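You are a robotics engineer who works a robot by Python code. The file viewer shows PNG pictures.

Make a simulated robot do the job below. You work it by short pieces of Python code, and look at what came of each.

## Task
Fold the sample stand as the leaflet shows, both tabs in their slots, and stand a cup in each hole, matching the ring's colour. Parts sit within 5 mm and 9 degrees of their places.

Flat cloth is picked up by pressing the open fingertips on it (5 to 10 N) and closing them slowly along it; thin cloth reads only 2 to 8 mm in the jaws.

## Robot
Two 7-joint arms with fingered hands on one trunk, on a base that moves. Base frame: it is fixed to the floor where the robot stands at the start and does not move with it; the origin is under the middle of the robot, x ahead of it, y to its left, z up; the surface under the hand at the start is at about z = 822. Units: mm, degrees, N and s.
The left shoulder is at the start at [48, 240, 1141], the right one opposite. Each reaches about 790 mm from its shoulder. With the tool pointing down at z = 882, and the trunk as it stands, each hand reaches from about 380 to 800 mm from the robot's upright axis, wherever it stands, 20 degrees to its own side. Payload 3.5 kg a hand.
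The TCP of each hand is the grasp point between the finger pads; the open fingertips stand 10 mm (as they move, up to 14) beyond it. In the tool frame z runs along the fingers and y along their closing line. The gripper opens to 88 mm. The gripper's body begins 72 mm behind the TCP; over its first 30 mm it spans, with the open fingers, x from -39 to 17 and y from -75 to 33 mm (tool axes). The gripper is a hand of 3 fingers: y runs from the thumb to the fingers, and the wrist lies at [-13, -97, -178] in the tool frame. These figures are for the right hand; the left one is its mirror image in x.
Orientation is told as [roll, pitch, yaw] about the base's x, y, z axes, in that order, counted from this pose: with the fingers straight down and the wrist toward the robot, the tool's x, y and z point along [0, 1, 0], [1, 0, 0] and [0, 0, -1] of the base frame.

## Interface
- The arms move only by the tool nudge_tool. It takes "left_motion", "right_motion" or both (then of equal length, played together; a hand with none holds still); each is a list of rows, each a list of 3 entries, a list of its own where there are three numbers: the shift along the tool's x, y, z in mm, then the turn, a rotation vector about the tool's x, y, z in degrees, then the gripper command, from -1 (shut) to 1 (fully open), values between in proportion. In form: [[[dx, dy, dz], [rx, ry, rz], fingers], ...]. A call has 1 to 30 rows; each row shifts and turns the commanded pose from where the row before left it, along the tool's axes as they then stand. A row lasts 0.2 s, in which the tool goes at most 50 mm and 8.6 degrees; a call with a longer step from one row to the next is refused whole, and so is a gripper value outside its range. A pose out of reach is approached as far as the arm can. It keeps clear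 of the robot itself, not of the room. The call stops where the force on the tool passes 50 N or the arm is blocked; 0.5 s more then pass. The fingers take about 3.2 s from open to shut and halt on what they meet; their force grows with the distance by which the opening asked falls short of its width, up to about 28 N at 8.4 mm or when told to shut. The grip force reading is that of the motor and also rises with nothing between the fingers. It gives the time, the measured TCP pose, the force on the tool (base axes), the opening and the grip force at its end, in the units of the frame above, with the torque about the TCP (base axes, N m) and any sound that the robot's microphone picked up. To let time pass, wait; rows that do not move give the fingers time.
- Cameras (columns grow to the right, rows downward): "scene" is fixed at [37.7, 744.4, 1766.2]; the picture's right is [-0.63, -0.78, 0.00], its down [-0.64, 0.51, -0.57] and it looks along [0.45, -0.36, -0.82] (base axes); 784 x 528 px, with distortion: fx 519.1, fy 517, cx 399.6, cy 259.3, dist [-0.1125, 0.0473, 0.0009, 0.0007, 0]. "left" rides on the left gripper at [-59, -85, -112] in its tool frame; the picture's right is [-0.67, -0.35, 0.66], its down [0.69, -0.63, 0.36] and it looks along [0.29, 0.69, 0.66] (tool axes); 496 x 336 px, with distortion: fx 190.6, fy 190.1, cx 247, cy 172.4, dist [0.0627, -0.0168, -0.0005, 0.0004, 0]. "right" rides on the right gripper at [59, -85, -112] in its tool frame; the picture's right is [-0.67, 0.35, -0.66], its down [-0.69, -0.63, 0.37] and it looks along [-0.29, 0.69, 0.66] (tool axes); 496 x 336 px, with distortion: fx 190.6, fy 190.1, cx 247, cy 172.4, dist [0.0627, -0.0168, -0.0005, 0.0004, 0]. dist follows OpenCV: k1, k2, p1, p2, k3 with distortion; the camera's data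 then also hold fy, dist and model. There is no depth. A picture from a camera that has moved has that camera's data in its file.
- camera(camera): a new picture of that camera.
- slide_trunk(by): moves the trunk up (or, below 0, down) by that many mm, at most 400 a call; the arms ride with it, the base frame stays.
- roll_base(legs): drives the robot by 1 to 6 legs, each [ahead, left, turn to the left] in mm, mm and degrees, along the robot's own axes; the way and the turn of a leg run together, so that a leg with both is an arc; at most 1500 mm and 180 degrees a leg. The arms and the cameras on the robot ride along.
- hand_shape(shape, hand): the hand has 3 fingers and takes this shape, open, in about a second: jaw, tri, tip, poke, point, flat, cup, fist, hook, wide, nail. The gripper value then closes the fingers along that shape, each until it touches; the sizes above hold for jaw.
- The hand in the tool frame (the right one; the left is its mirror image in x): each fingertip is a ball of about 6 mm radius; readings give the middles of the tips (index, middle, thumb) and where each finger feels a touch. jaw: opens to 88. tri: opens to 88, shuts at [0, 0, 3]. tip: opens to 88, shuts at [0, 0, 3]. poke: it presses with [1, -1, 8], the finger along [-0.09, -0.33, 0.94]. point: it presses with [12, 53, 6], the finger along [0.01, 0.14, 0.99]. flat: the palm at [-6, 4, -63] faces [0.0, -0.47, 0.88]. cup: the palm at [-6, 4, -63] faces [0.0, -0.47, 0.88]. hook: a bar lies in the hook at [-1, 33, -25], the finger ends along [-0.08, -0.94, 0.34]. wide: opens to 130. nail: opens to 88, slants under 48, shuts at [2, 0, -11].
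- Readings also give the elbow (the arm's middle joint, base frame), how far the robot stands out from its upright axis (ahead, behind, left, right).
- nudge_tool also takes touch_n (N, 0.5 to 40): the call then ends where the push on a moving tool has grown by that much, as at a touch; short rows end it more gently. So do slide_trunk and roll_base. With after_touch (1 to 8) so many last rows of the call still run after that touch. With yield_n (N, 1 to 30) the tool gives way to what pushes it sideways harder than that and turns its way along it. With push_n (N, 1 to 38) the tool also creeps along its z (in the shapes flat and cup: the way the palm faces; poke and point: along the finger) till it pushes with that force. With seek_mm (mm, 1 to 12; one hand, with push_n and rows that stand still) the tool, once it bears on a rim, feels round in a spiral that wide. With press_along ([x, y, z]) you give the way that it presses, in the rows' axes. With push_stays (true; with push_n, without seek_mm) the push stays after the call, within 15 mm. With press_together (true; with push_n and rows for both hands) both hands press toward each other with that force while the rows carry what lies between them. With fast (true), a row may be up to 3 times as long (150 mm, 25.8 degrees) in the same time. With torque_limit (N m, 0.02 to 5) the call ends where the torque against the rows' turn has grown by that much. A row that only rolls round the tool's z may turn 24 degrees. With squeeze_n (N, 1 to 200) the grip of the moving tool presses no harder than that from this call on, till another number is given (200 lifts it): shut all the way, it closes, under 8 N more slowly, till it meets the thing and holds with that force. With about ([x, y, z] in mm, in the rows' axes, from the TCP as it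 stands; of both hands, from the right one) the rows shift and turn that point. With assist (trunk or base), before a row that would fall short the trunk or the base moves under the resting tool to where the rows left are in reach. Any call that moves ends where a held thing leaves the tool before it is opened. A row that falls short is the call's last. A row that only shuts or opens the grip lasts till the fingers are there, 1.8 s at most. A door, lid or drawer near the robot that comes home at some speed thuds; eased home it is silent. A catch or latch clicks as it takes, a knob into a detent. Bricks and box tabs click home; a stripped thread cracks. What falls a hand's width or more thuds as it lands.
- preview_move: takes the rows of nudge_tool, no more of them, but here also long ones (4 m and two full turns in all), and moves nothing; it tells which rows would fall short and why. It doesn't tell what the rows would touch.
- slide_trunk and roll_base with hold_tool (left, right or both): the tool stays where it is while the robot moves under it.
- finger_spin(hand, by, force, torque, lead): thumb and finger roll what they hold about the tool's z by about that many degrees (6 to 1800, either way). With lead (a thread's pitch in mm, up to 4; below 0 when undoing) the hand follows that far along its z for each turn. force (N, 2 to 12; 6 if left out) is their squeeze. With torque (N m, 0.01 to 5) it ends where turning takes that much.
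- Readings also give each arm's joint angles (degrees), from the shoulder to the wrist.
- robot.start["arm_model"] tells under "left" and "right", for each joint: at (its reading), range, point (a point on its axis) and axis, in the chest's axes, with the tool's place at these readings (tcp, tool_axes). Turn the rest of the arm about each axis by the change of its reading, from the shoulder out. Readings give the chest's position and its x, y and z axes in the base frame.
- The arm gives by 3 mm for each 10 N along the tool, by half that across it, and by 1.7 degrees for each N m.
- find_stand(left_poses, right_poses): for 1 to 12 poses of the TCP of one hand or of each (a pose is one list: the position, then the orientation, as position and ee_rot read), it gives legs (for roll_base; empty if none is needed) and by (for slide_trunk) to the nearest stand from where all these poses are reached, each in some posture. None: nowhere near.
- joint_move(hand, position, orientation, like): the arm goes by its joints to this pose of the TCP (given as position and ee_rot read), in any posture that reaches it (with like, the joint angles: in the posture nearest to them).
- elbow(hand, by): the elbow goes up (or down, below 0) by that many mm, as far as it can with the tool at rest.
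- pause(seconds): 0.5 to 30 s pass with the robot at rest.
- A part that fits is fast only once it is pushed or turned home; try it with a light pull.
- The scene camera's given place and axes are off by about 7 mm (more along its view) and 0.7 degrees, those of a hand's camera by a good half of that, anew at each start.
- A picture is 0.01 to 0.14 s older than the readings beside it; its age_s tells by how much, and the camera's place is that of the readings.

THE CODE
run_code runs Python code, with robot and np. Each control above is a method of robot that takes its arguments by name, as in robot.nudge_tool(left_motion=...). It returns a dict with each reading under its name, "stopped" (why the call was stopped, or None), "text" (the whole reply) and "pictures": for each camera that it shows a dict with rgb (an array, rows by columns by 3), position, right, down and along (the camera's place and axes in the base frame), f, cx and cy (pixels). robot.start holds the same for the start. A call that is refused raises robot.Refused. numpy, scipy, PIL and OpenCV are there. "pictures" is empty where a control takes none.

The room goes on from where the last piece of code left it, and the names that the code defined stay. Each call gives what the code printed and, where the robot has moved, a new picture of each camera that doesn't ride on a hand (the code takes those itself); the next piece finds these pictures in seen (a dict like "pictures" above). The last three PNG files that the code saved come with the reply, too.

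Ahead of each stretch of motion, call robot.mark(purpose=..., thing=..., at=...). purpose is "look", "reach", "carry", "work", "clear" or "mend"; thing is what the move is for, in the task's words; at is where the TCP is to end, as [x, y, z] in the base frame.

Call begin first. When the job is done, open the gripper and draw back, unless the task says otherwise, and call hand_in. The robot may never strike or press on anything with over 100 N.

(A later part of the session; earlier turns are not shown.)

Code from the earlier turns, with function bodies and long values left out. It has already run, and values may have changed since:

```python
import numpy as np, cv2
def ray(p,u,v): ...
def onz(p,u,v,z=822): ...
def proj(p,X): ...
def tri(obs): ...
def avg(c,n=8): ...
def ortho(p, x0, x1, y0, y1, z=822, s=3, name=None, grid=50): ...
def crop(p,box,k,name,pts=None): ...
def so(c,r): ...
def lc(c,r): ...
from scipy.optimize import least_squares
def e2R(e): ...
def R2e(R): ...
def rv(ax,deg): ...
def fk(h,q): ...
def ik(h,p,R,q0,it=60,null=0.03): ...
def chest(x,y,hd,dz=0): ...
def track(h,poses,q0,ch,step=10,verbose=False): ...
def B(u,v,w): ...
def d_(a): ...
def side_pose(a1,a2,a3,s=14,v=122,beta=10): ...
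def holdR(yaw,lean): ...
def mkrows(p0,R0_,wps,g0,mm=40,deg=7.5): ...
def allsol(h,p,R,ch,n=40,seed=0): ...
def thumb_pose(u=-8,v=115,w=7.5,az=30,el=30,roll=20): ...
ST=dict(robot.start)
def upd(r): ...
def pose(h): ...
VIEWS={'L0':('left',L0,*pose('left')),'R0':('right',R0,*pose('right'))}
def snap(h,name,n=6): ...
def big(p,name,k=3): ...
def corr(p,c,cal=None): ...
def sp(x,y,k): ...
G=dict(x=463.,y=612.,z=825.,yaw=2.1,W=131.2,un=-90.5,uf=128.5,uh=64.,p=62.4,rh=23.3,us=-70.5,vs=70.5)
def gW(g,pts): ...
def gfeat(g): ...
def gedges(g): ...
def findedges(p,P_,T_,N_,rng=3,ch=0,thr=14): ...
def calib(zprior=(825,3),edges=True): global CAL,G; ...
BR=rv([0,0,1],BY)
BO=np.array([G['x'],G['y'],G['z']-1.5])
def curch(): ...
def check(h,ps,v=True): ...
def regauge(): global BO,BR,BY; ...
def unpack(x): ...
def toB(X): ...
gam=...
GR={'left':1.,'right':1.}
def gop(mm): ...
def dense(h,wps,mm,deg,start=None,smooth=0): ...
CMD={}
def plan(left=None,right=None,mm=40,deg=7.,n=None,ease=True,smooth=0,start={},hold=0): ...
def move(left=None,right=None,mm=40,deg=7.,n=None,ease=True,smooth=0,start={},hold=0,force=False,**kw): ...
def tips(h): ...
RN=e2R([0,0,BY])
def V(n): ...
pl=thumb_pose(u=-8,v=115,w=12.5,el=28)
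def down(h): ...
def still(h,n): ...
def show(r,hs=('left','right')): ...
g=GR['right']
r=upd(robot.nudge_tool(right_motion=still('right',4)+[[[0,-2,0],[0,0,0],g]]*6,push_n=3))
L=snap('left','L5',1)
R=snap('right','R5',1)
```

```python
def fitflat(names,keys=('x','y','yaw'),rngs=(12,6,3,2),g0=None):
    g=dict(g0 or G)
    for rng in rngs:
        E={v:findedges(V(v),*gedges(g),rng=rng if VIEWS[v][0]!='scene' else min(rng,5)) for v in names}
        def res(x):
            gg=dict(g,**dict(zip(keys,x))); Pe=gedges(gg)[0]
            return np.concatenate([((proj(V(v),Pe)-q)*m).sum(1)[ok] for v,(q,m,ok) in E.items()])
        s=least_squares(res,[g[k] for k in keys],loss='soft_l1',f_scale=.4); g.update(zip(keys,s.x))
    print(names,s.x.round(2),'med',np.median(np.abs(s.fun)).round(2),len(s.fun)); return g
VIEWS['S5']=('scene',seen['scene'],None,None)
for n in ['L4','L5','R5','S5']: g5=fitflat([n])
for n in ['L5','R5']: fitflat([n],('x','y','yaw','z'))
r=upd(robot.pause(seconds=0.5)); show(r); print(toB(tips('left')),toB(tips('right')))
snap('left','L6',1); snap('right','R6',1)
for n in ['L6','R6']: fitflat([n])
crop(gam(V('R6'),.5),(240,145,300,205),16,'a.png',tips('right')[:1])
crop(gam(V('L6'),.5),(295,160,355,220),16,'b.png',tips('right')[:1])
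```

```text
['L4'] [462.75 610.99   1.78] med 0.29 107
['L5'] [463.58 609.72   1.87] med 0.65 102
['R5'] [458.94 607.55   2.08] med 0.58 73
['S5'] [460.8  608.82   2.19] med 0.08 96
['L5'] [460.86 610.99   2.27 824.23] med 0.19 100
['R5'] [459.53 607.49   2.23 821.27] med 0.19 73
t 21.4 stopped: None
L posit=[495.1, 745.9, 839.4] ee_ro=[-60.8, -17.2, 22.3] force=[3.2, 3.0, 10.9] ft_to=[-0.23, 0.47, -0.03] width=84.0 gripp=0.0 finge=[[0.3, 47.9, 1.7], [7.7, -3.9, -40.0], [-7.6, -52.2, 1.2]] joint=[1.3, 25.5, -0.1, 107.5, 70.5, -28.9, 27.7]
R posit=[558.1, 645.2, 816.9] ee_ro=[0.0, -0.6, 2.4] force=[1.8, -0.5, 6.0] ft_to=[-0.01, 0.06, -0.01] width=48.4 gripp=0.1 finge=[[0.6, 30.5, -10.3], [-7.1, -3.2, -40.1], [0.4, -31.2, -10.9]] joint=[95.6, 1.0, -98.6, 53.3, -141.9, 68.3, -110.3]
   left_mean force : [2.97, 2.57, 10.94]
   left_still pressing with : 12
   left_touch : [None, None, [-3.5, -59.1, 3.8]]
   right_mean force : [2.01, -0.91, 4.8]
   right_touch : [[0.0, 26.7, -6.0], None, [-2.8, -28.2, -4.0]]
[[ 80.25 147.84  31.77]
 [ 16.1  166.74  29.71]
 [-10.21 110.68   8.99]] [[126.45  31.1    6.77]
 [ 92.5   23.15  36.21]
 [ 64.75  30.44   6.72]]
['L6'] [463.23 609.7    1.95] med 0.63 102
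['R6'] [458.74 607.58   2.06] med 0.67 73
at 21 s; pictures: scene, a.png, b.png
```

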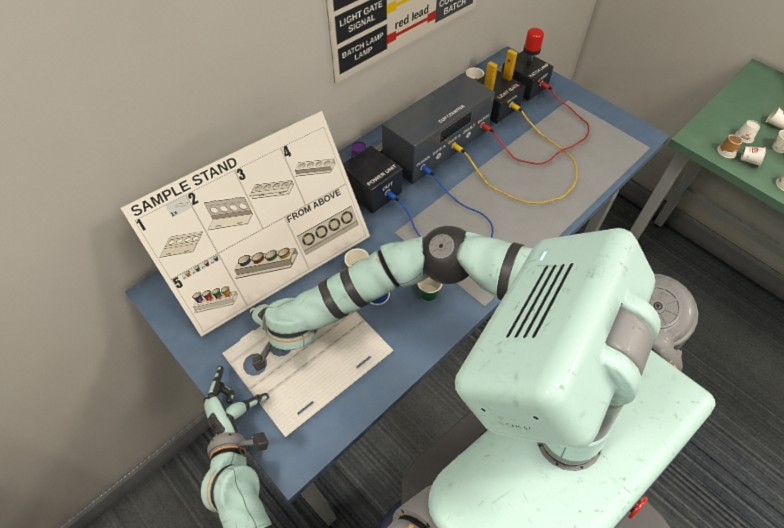

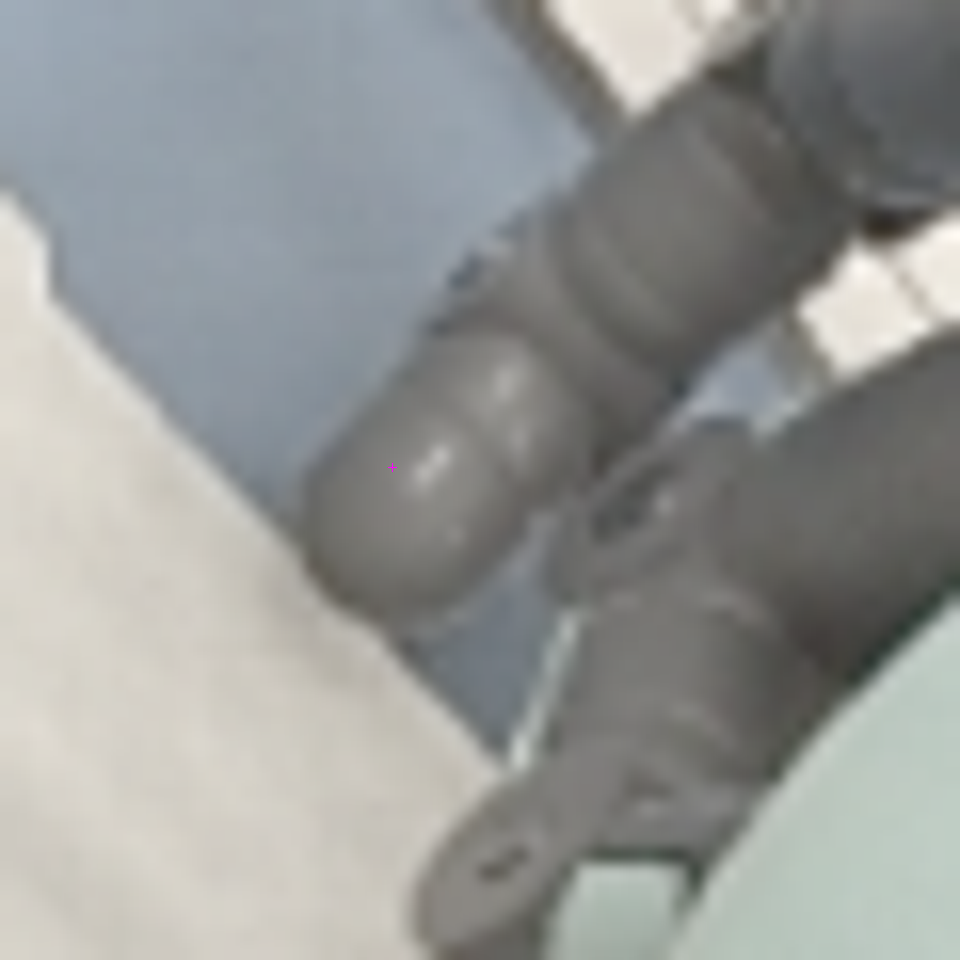

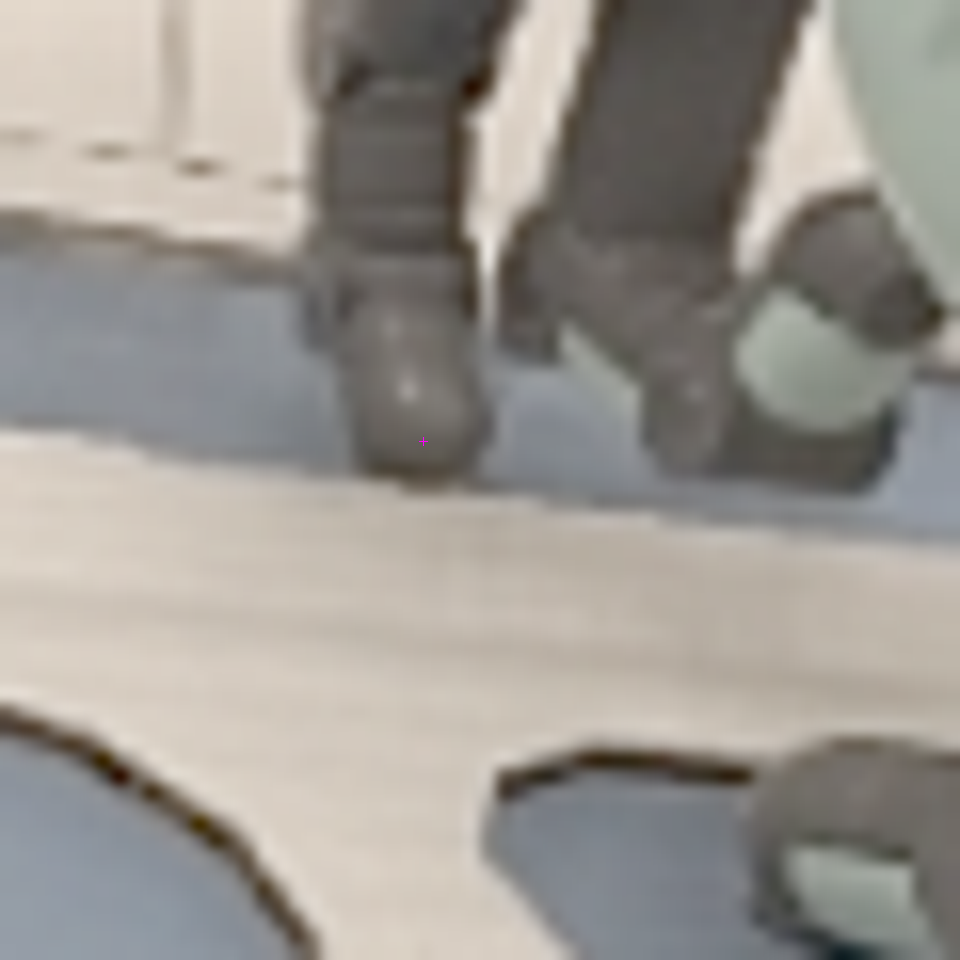

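```python
G.update(x=460.5,y=608.8,yaw=2.19); regauge()
robot.mark(purpose='work',thing='sample stand (pinch the far strip)',at=B(107,33,-4).tolist())
GR['right']=-1.
r=upd(robot.nudge_tool(right_motion=[[[0,2,0],[0,0,0],-1]]*4+still('right',3),push_n=3,squeeze_n=8)); show(r); print(toB(tips('left')),toB(tips('right')))
L=snap('left','L7',1); R=snap('right','R7',1)
crop(gam(L),(230,120,496,336),5,'a.png'); crop(gam(R),(180,130,310,300),7,'b.png')
```

```text
{'x': 460.5, 'y': 608.8, 'z': 822.25, 'yaw': 2.19, 'W': 130.03, 'uf': 127.48, 'uh': 64.19, 'p': 62.01, 'rh': 23.36, 'us': -70.7, 'vs': 70.02, 'un': -91.0}
t 23.3 stopped: None
L posit=[495.0, 746.0, 837.1] ee_ro=[-61.1, -16.8, 22.7] force=[1.3, -1.3, 11.1] ft_to=[-0.3, 0.55, 0.13] width=84.0 gripp=0.1 finge=[[0.3, 47.9, 1.7], [7.7, -3.9, -40.0], [-8.9, -50.2, 0.6]] joint=[1.2, 25.3, -0.3, 107.1, 70.5, -28.5, 27.4]
R posit=[564.7, 645.9, 815.5] ee_ro=[0.0, -0.5, 2.3] force=[-1.5, 0.1, 0.4] ft_to=[0.02, -0.04, -0.03] width=37.5 gripp=6.2 finge=[[1.4, 23.9, -12.0], [-6.1, -2.5, -45.3], [0.8, -22.9, -11.3]] joint=[95.1, -0.1, -98.1, 50.0, -140.8, 67.2, -112.3]
   left_mean force : [2.1, -0.38, 11.45]
   left_still pressing with : 12
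   left_touch : [None, None, [-5.1, -58.4, 1.8]]
   right_mean force : [-1.37, -0.31, 0.84]
   right_touch : [[-2.0, 21.5, -6.7], None, [-1.5, -19.3, -5.5]]
[[ 83.43 150.7   29.15]
 [ 19.24 169.48  27.27]
 [ -5.63 113.66   9.02]] [[129.33  34.54   6.96]
 [102.66  26.99  40.02]
 [ 82.54  33.85   5.85]]
at 23 s; pictures: scene, a.png, b.png
```

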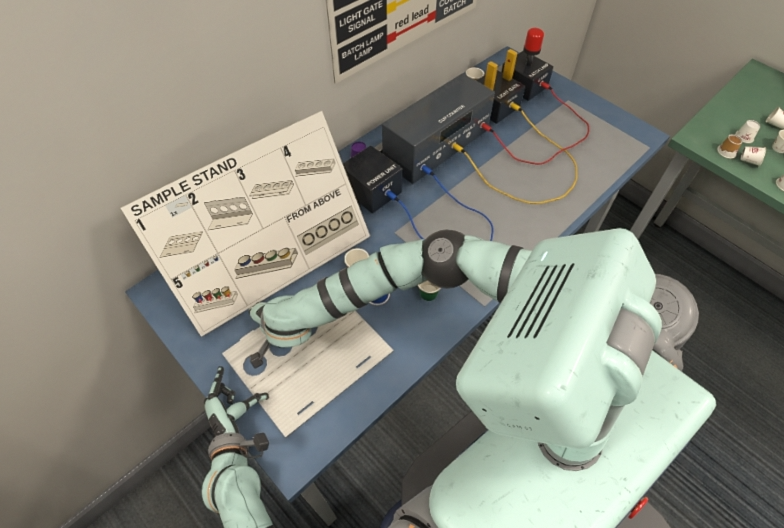

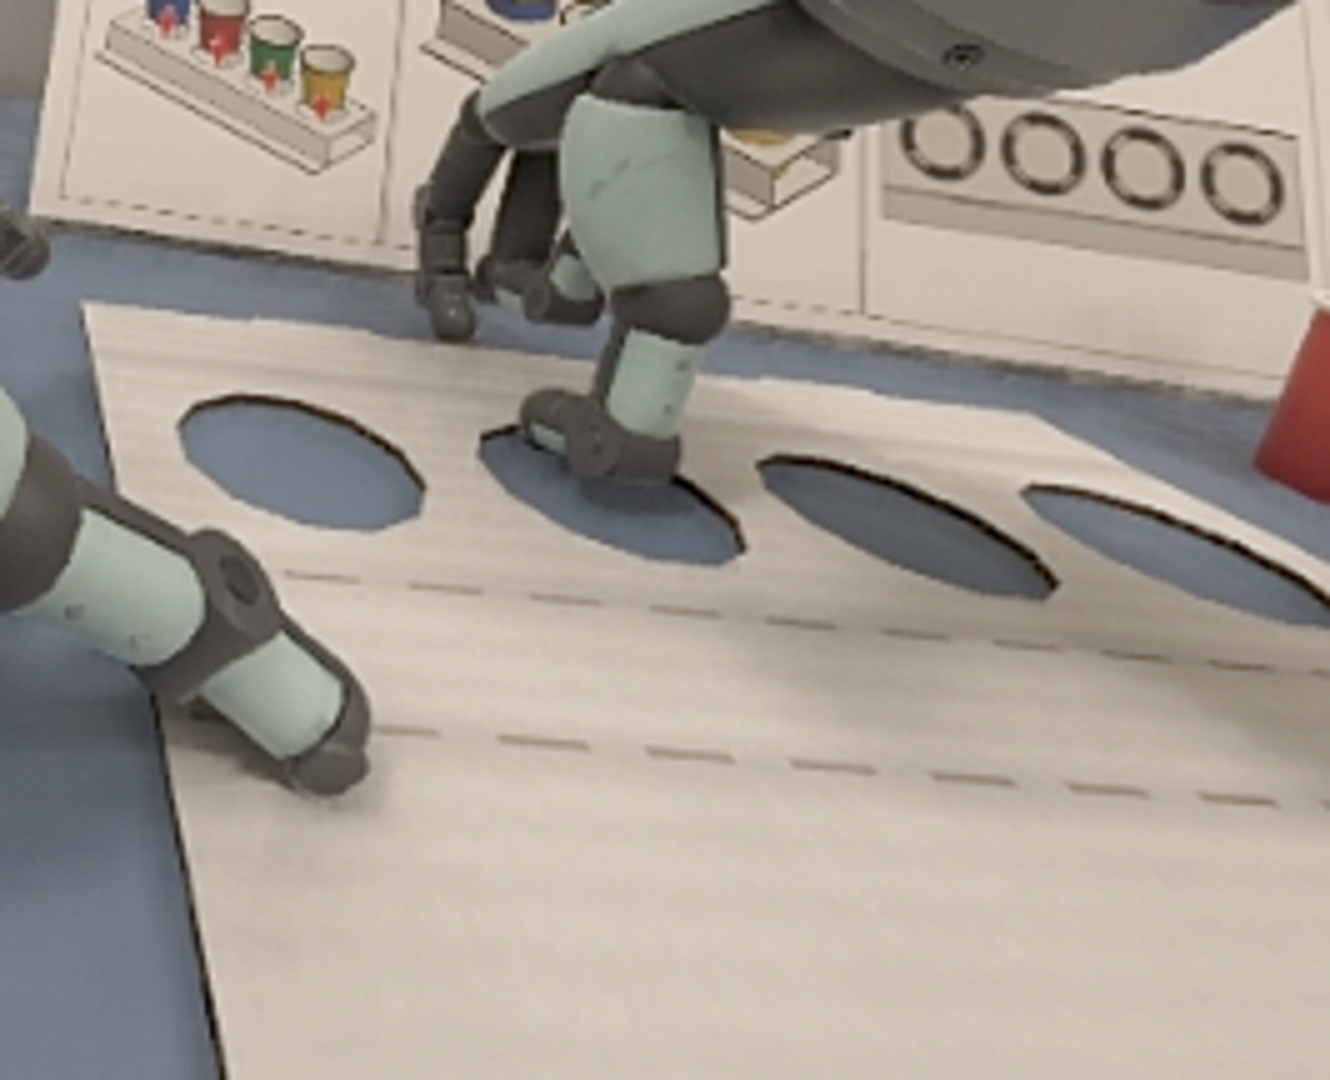

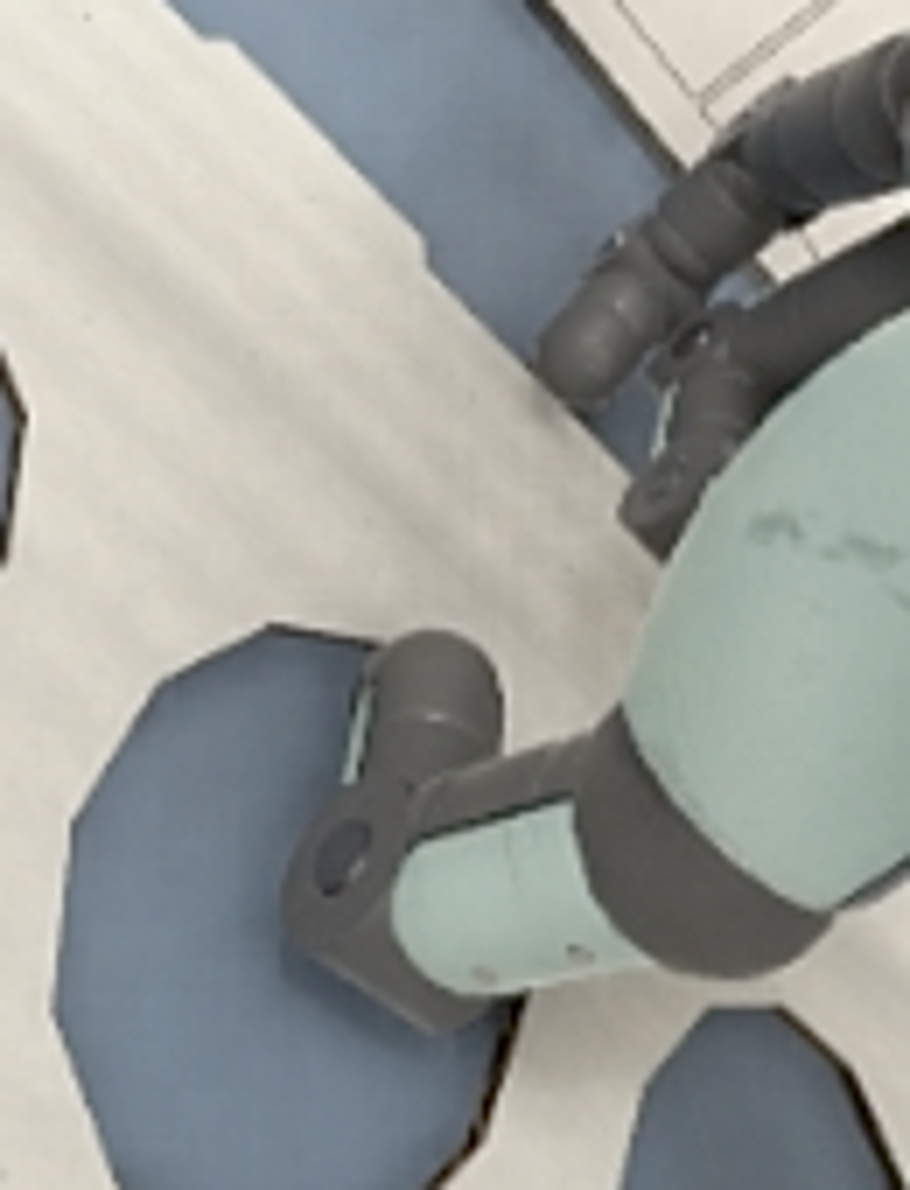

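```python
VAX=BR@np.array([0,1.,0])
def about(pR,c,deg,turn=1.):
    M=rv(VAX,-deg); return c+M@(pR[0]-c),rv(VAX,-deg*turn)@pR[1]
PN0=pose('right')
w=[about(PN0,BO,a) for a in (3,6,9)]
robot.mark(purpose='work',thing='sample stand (first fold)',at=w[-1][0].tolist())
r=move(right=w,mm=5); show(r); print(toB(tips('left')),toB(tips('right')))
L=snap('left','L8',1); R=snap('right','R8',1)
crop(gam(L),(230,100,496,336),5,'a.png'); crop(gam(R),(180,130,310,300),7,'b.png')
```

```text
t 24.9 stopped: None
L posit=[494.0, 746.1, 838.5] ee_ro=[-61.0, -16.6, 22.6] force=[1.0, -2.0, 13.1] ft_to=[-0.37, 0.67, 0.13] width=84.0 gripp=0.0 finge=[[0.3, 47.9, 1.7], [7.7, -3.9, -40.0], [-7.1, -50.4, 0.0]] joint=[1.3, 25.1, 0.0, 107.3, 70.1, -29.1, 28.3]
R posit=[564.6, 644.0, 832.3] ee_ro=[0.3, -9.3, 2.0] force=[-2.4, 0.7, 0.2] ft_to=[0.03, -0.04, 0.02] width=34.8 gripp=8.3 finge=[[1.2, 23.7, -11.3], [-6.6, -2.2, -49.4], [2.2, -23.0, -11.5]] joint=[99.8, 2.1, -105.4, 60.2, -148.8, 68.3, -96.6]
   left_still pressing with : 12
   left_touch : [None, None, [-2.8, -58.4, 2.3]]
   right_touch : [[-2.3, 20.6, -5.8], None, [-1.1, -19.4, -4.8]]
[[ 82.5  150.78  30.39]
 [ 18.33 169.64  28.76]
 [ -7.01 115.23   9.3 ]] [[126.93  32.27  26.53]
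 [ 95.2   24.37  59.91]
 [ 80.82  33.42  19.19]]
at 25 s; pictures: scene, a.png, b.png
```

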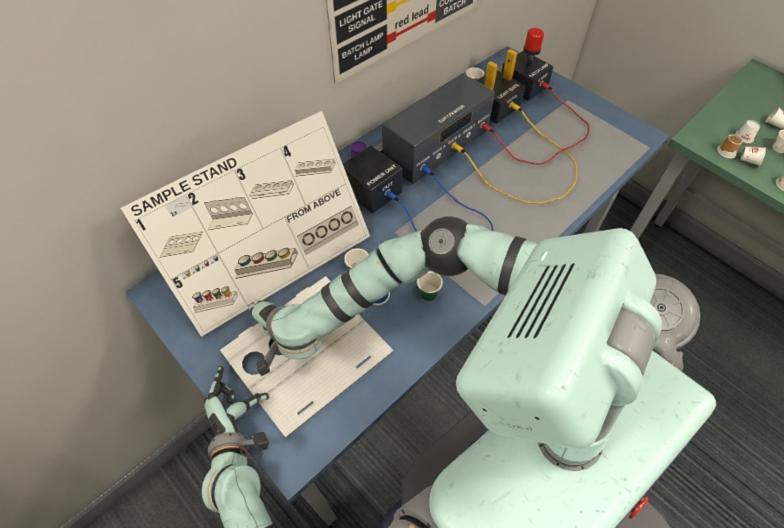

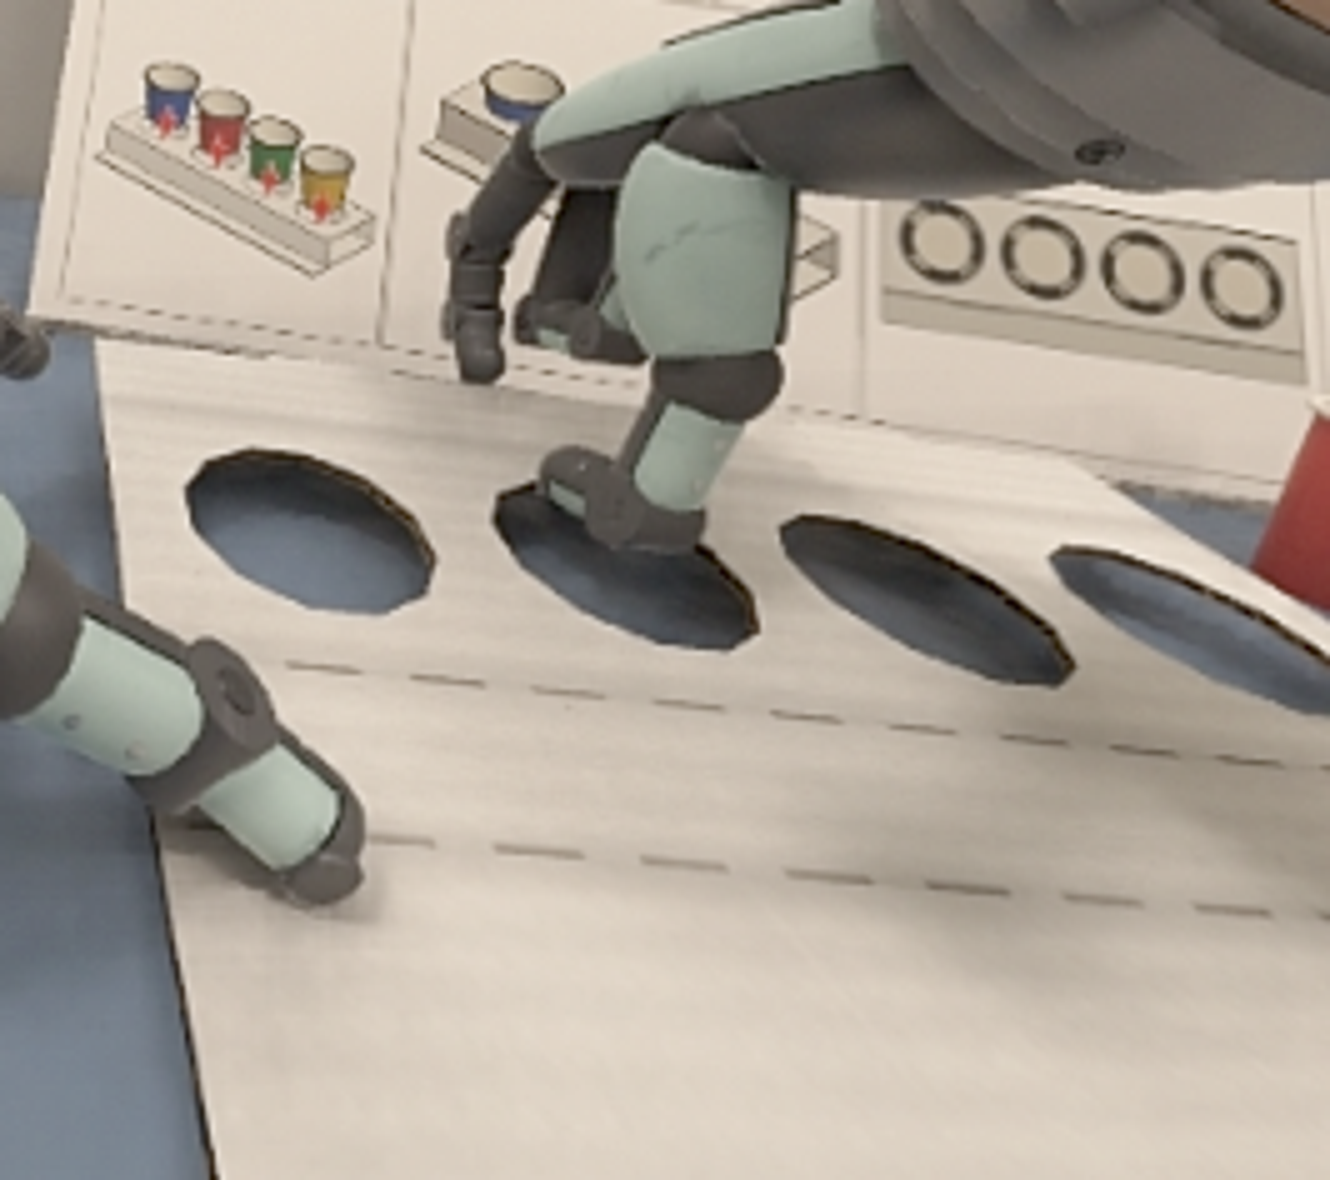

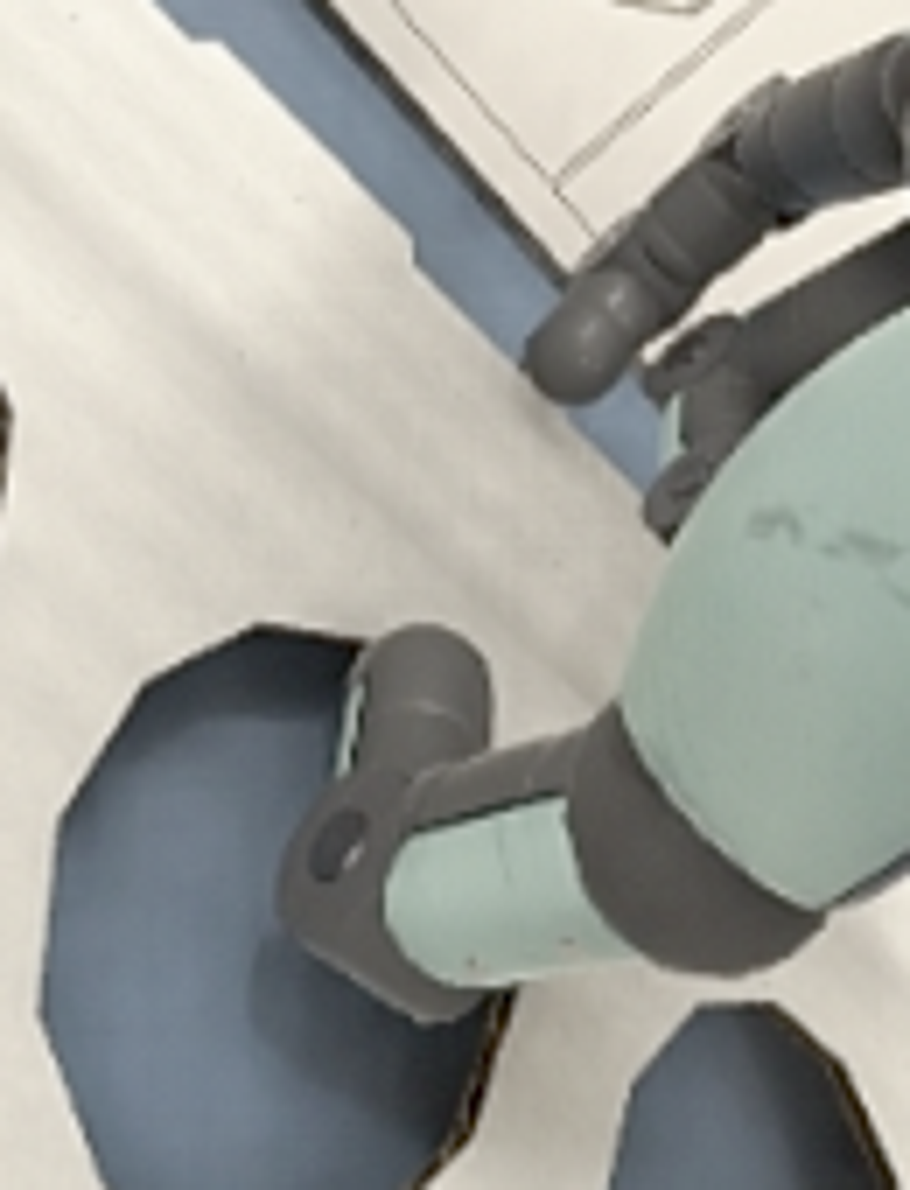

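```python
print('left cam',toB(L['position']))
for a in (20,30,35,40,45):
    p,R_=about(PN0,BO,a); print(a,'right cam',toB(p+R_@[59,-85,-112]),robot.preview_move(**plan(right=[about(PN0,BO,b) for b in np.linspace(12,a,5)],mm=10))['text'].split('\n')[0][:150])
print(ST['right_elbow'])
```

```text
left cam [-90.39 161.57  95.25]
20 right cam [-17.97  91.93 106.26] every row is in reach
30 right cam [-36.15  91.93 101.53] every row is in reach
35 right cam [-44.86  91.93  97.99] right hand would fall short: row 5, 6 (row 5: the arm would meet the robot's body; short by 6.0 mm and 3.0 degrees; another posture of the arm reaches
40 right cam [-53.23  91.93  93.71] right hand would fall short: row 5, 6, 7 (row 5: the arm would meet the robot's body; short by 5.0 mm and 3.0 degrees; another posture of the arm reac
45 right cam [-61.2   91.93  88.71] right hand would fall short: row 5, 6, 7, 8 (row 5: the arm would meet the robot's body; short by 5.0 mm and 3.0 degrees; another posture of the arm r
[345.6, 387.0, 1124.3]
at 25 s; pictures: scene
```

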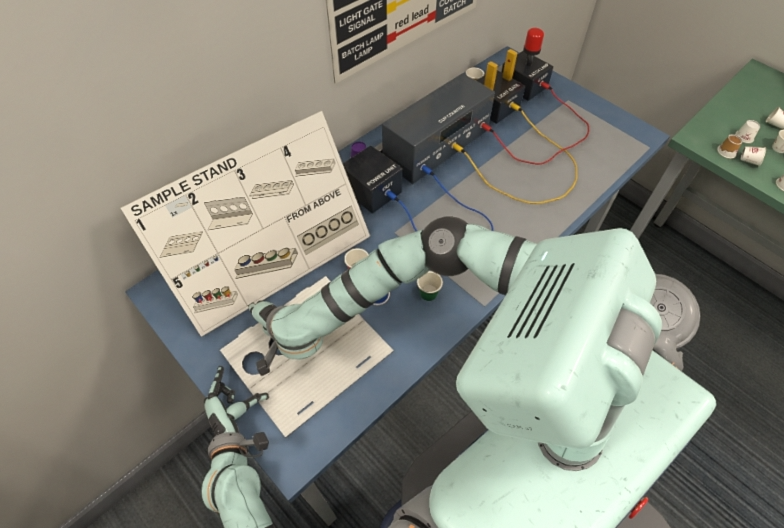

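```python
w=[about((PN0[0]-BR@[0.7*(a-9)/21,0,0],PN0[1]),BO,a) for a in np.linspace(12,30,7)]
robot.mark(purpose='work',thing='sample stand (first fold)',at=w[-1][0].tolist())
r=move(right=w,mm=7,start=CMD); show(r); print(toB(tips('left')),toB(tips('right')))
L=snap('left','L9',1); R=snap('right','R9',1)
big(gam(L),'a.png'); big(R,'b.png',2)
```

```text
t 26.8 stopped: None
L posit=[494.9, 747.3, 839.5] ee_ro=[-61.0, -17.0, 22.7] force=[0.5, 0.0, 9.7] ft_to=[-0.23, 0.43, 0.01] width=86.2 gripp=0.0 finge=[[0.3, 47.9, 1.7], [7.7, -3.9, -40.0], [-6.2, -51.6, -0.3]] joint=[1.3, 25.1, 0.1, 107.7, 69.8, -29.2, 28.4]
R posit=[554.0, 644.0, 869.1] ee_ro=[0.0, -30.2, 2.6] force=[-1.6, 0.0, -1.3] ft_to=[0.02, -0.05, -0.01] width=34.7 gripp=8.7 finge=[[1.2, 23.7, -11.3], [-6.6, -2.2, -49.4], [2.2, -23.0, -11.5]] joint=[111.9, -2.5, -122.1, 73.7, -164.3, 80.2, -69.8]
   left_still pressing with : 12
   left_touch : [None, None, [-0.7, -57.4, 3.7]]
   right_touch : [[-2.5, 22.0, -5.7], None, [-2.0, -19.8, -5.0]]
[[ 83.34 151.99  31.71]
 [ 19.14 170.74  29.71]
 [ -7.11 116.66   8.99]] [[109.57  32.91  70.03]
 [ 68.07  24.81  89.94]
 [ 69.1   33.62  46.72]]
at 27 s; pictures: scene, a.png, b.png
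```

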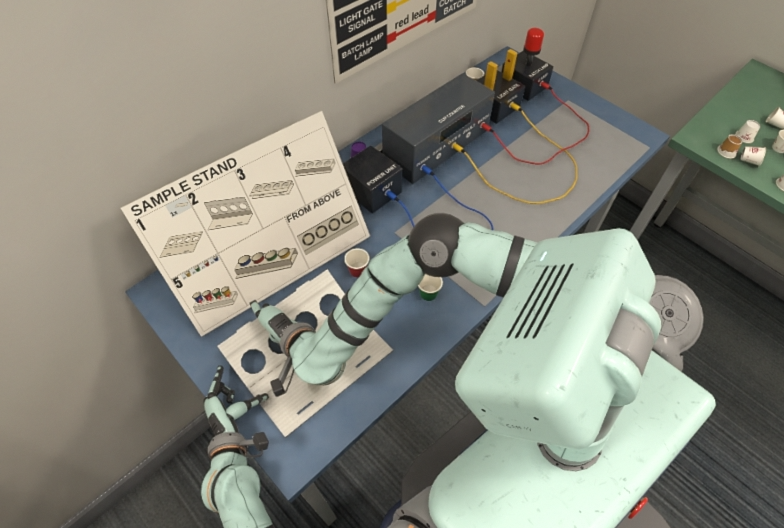

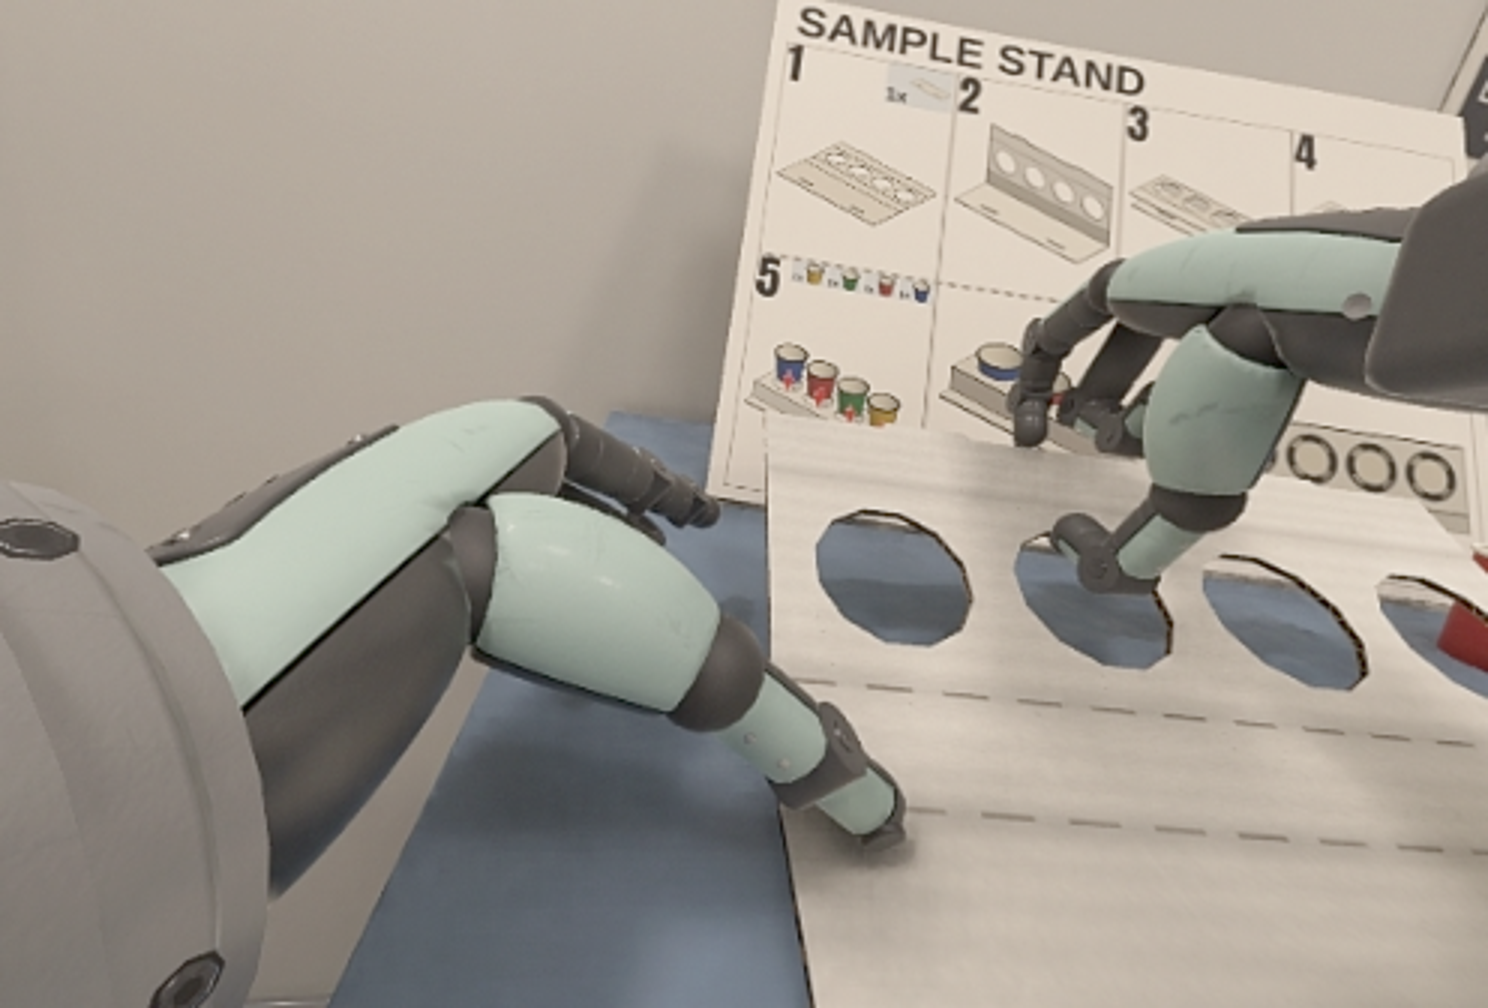

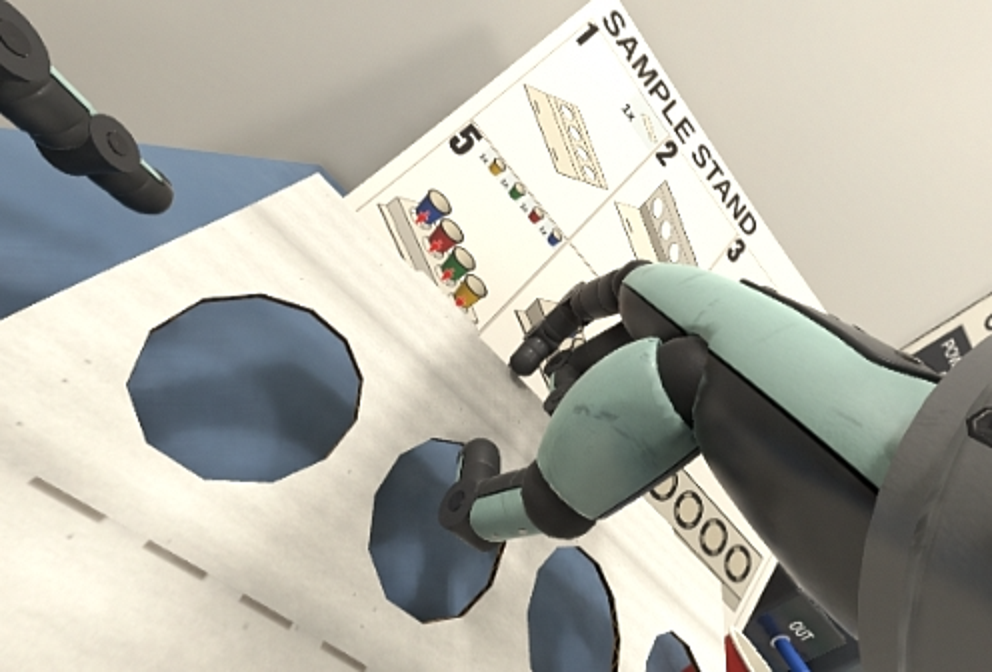

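```python
def RP(pitch,yaw=0): return BR@rv([0,1,0],-pitch)@e2R([0,0,yaw])
p0,R0c=CMD['right']
tgt=B(103,33,46)
robot.mark(purpose='reach',thing='sample stand (back of the panel)',at=tgt.tolist())
rows=plan(right=[(tgt,RP(8),gop(54))],start=CMD,ease=False)['right_motion']
r=upd(robot.nudge_tool(right_motion=[[[0,0,0],[0,0,0],gop(54)]]+rows)); GR['right']=gop(54); CMD['right']=(tgt,RP(8))
show(r); print(toB(tips('left')),toB(tips('right')))
L=snap('left','L10',1); R=snap('right','R10',1)
big(gam(L),'a.png'); big(R,'b.png',2)
```

```text
t 28.9 stopped: None
L posit=[495.3, 746.4, 838.1] ee_ro=[-60.9, -17.0, 22.4] force=[2.1, 1.9, 11.5] ft_to=[-0.27, 0.5, -0.02] width=86.1 gripp=0.0 finge=[[0.3, 47.9, 1.7], [7.7, -3.9, -40.0], [-9.7, -51.7, 0.7]] joint=[1.2, 25.7, -0.3, 107.3, 70.8, -28.6, 27.5]
R posit=[563.2, 643.8, 867.2] ee_ro=[0.2, -7.8, 2.1] force=[-0.3, -0.4, -0.3] ft_to=[-0.01, -0.02, 0.01] width=54.3 gripp=0.1 finge=[[0.2, 32.7, -7.0], [-7.7, -2.9, -39.3], [-0.1, -33.3, -8.1]] joint=[108.4, 3.6, -110.0, 63.8, -137.0, 65.2, -95.3]
   left_still pressing with : 12
   left_touch : [None, None, [-4.2, -57.9, 2.6]]
[[ 83.78 150.85  30.31]
 [ 19.67 169.91  28.38]
 [ -6.76 113.27  10.01]] [[135.41  31.18  57.82]
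 [ 95.75  23.23  84.96]
 [ 69.87  30.98  49.95]]
at 29 s; pictures: scene, a.png, b.png
```

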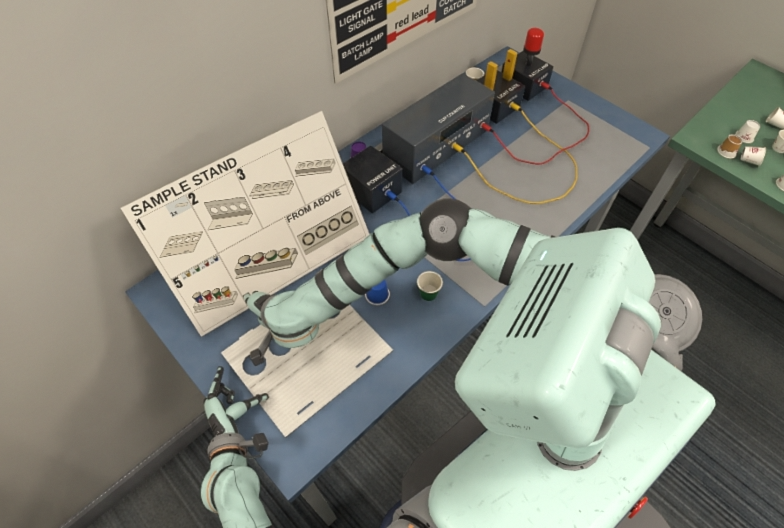

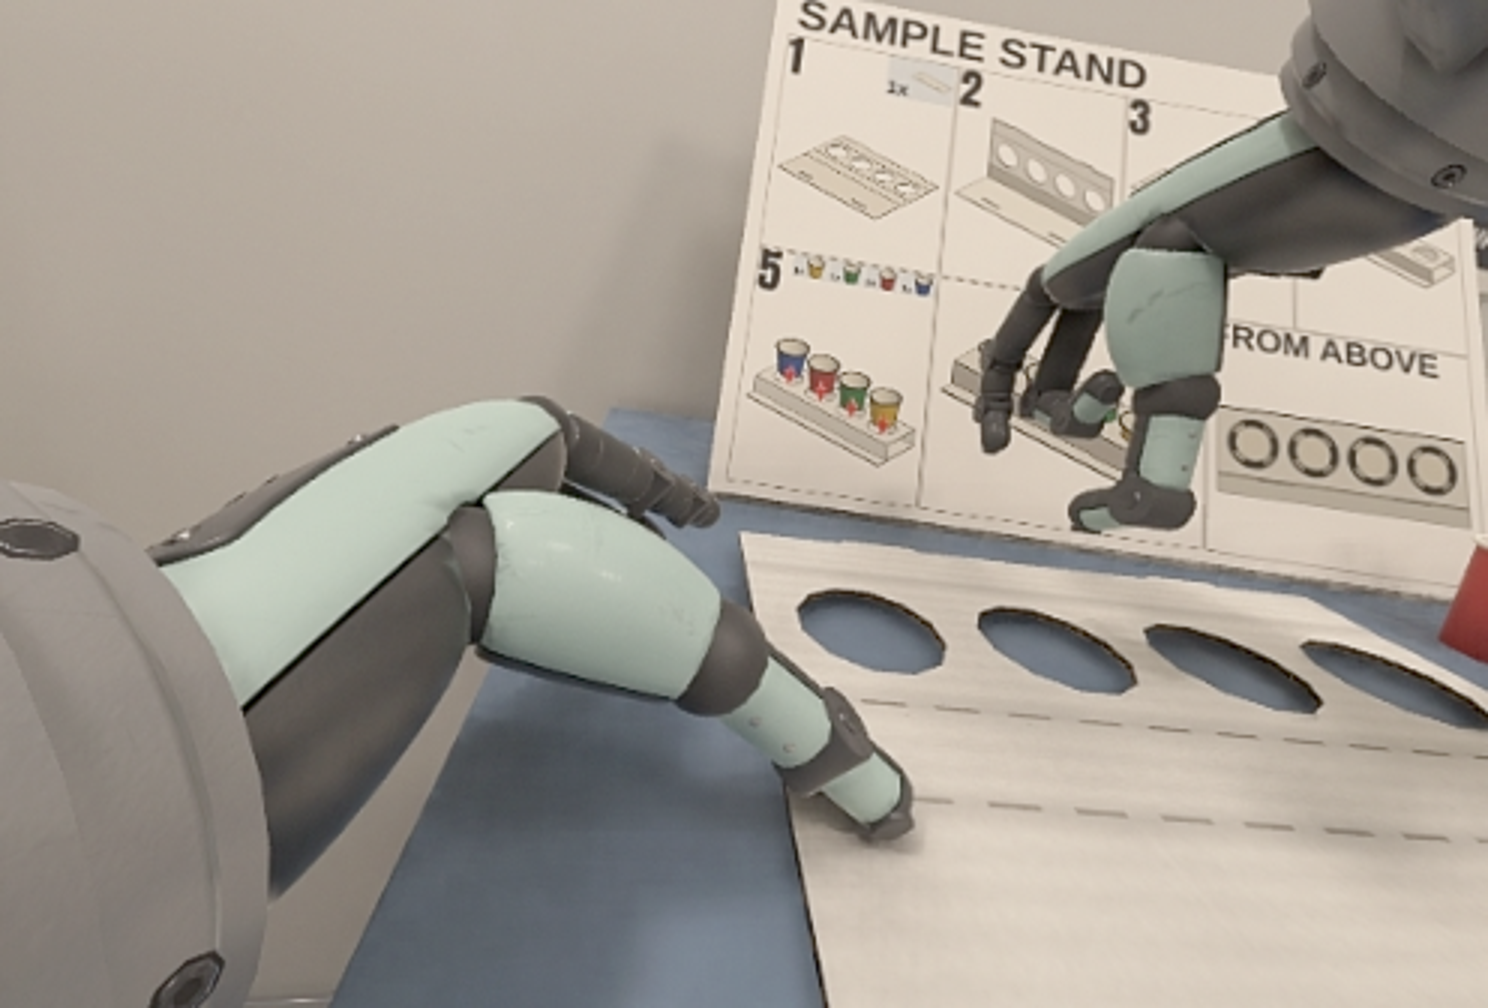

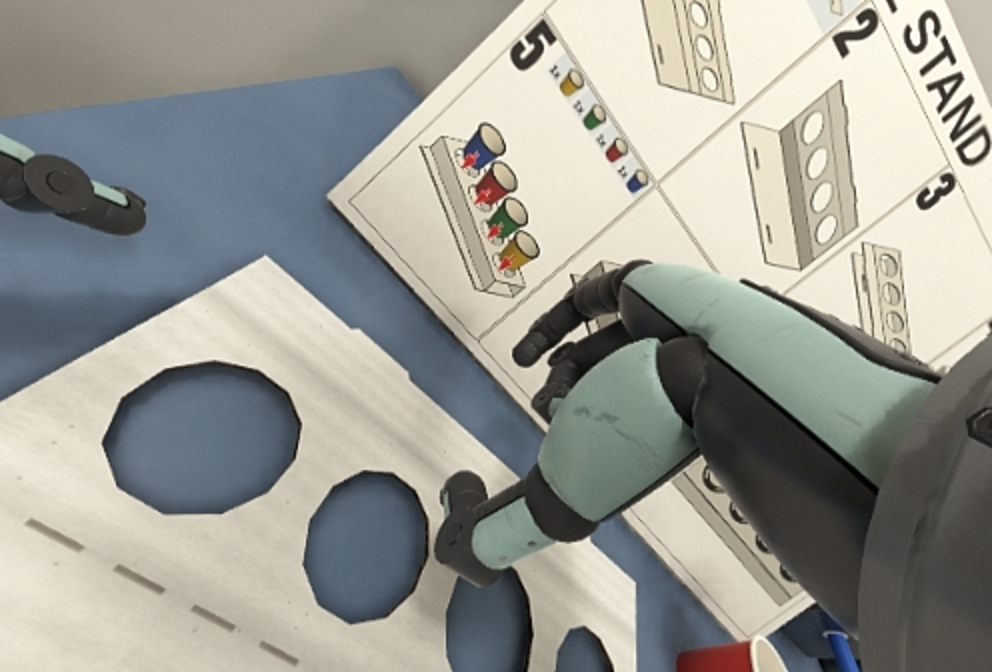

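```python
L1,L2,L3=28.2,71.3,28.0
def fold(pts,a):
    pts=np.atleast_2d(np.array(pts,float)); out=pts.copy(); o=np.zeros(3); ang=0
    for u0,Lk,ak in [(0,L1,a[0]),(L1,L2,a[1]),(L1+L2,L3,a[2])]:
        ang+=ak; m=pts[:,0]>u0
        out[m]=o+(pts[m,0]-u0)[:,None]*d_(ang)+pts[m,2][:,None]*d_(ang+90)+pts[m,1][:,None]*np.array([0,1,0])
        o=o+Lk*d_(ang)
    return out
def gW(g,pts): return np.array([g['x'],g['y'],g['z']])+fold(pts,[g.get('a1',0),g.get('a2',0),g.get('a3',0)])@rv([0,0,1],g['yaw']).T
G.update(a1=0,a2=0,a3=0)
VIEWS['S10']=('scene',seen['scene'],None,None)
for n in ['L10','R10']: g=fitflat([n],('x','y','yaw','z','a1'))
g=fitflat(['S10'],('x','y','yaw','a1'))
g=fitflat(['L7'],('x','y','yaw','z','a1'))
g=fitflat(['L9'],('x','y','yaw','z','a1','a2'),g0=dict(G,a1=22,a2=10))
crop(gam(V('L10')),(230,160,400,300),8,'a.png')
```

```text
['L10'] [461.22 609.17   2.33 823.94   2.07] med 0.11 106
['R10'] [460.75 607.55   2.47 822.56   1.96] med 0.19 80
['S10'] [461.43 609.32   2.52   2.55] med 0.08 96
['L7'] [460.97 609.79   2.26 823.65   0.12] med 0.11 99
['L9'] [460.96 610.57   2.25 822.78  21.17   9.96] med 0.23 90
at 29 s; pictures: a.png
```

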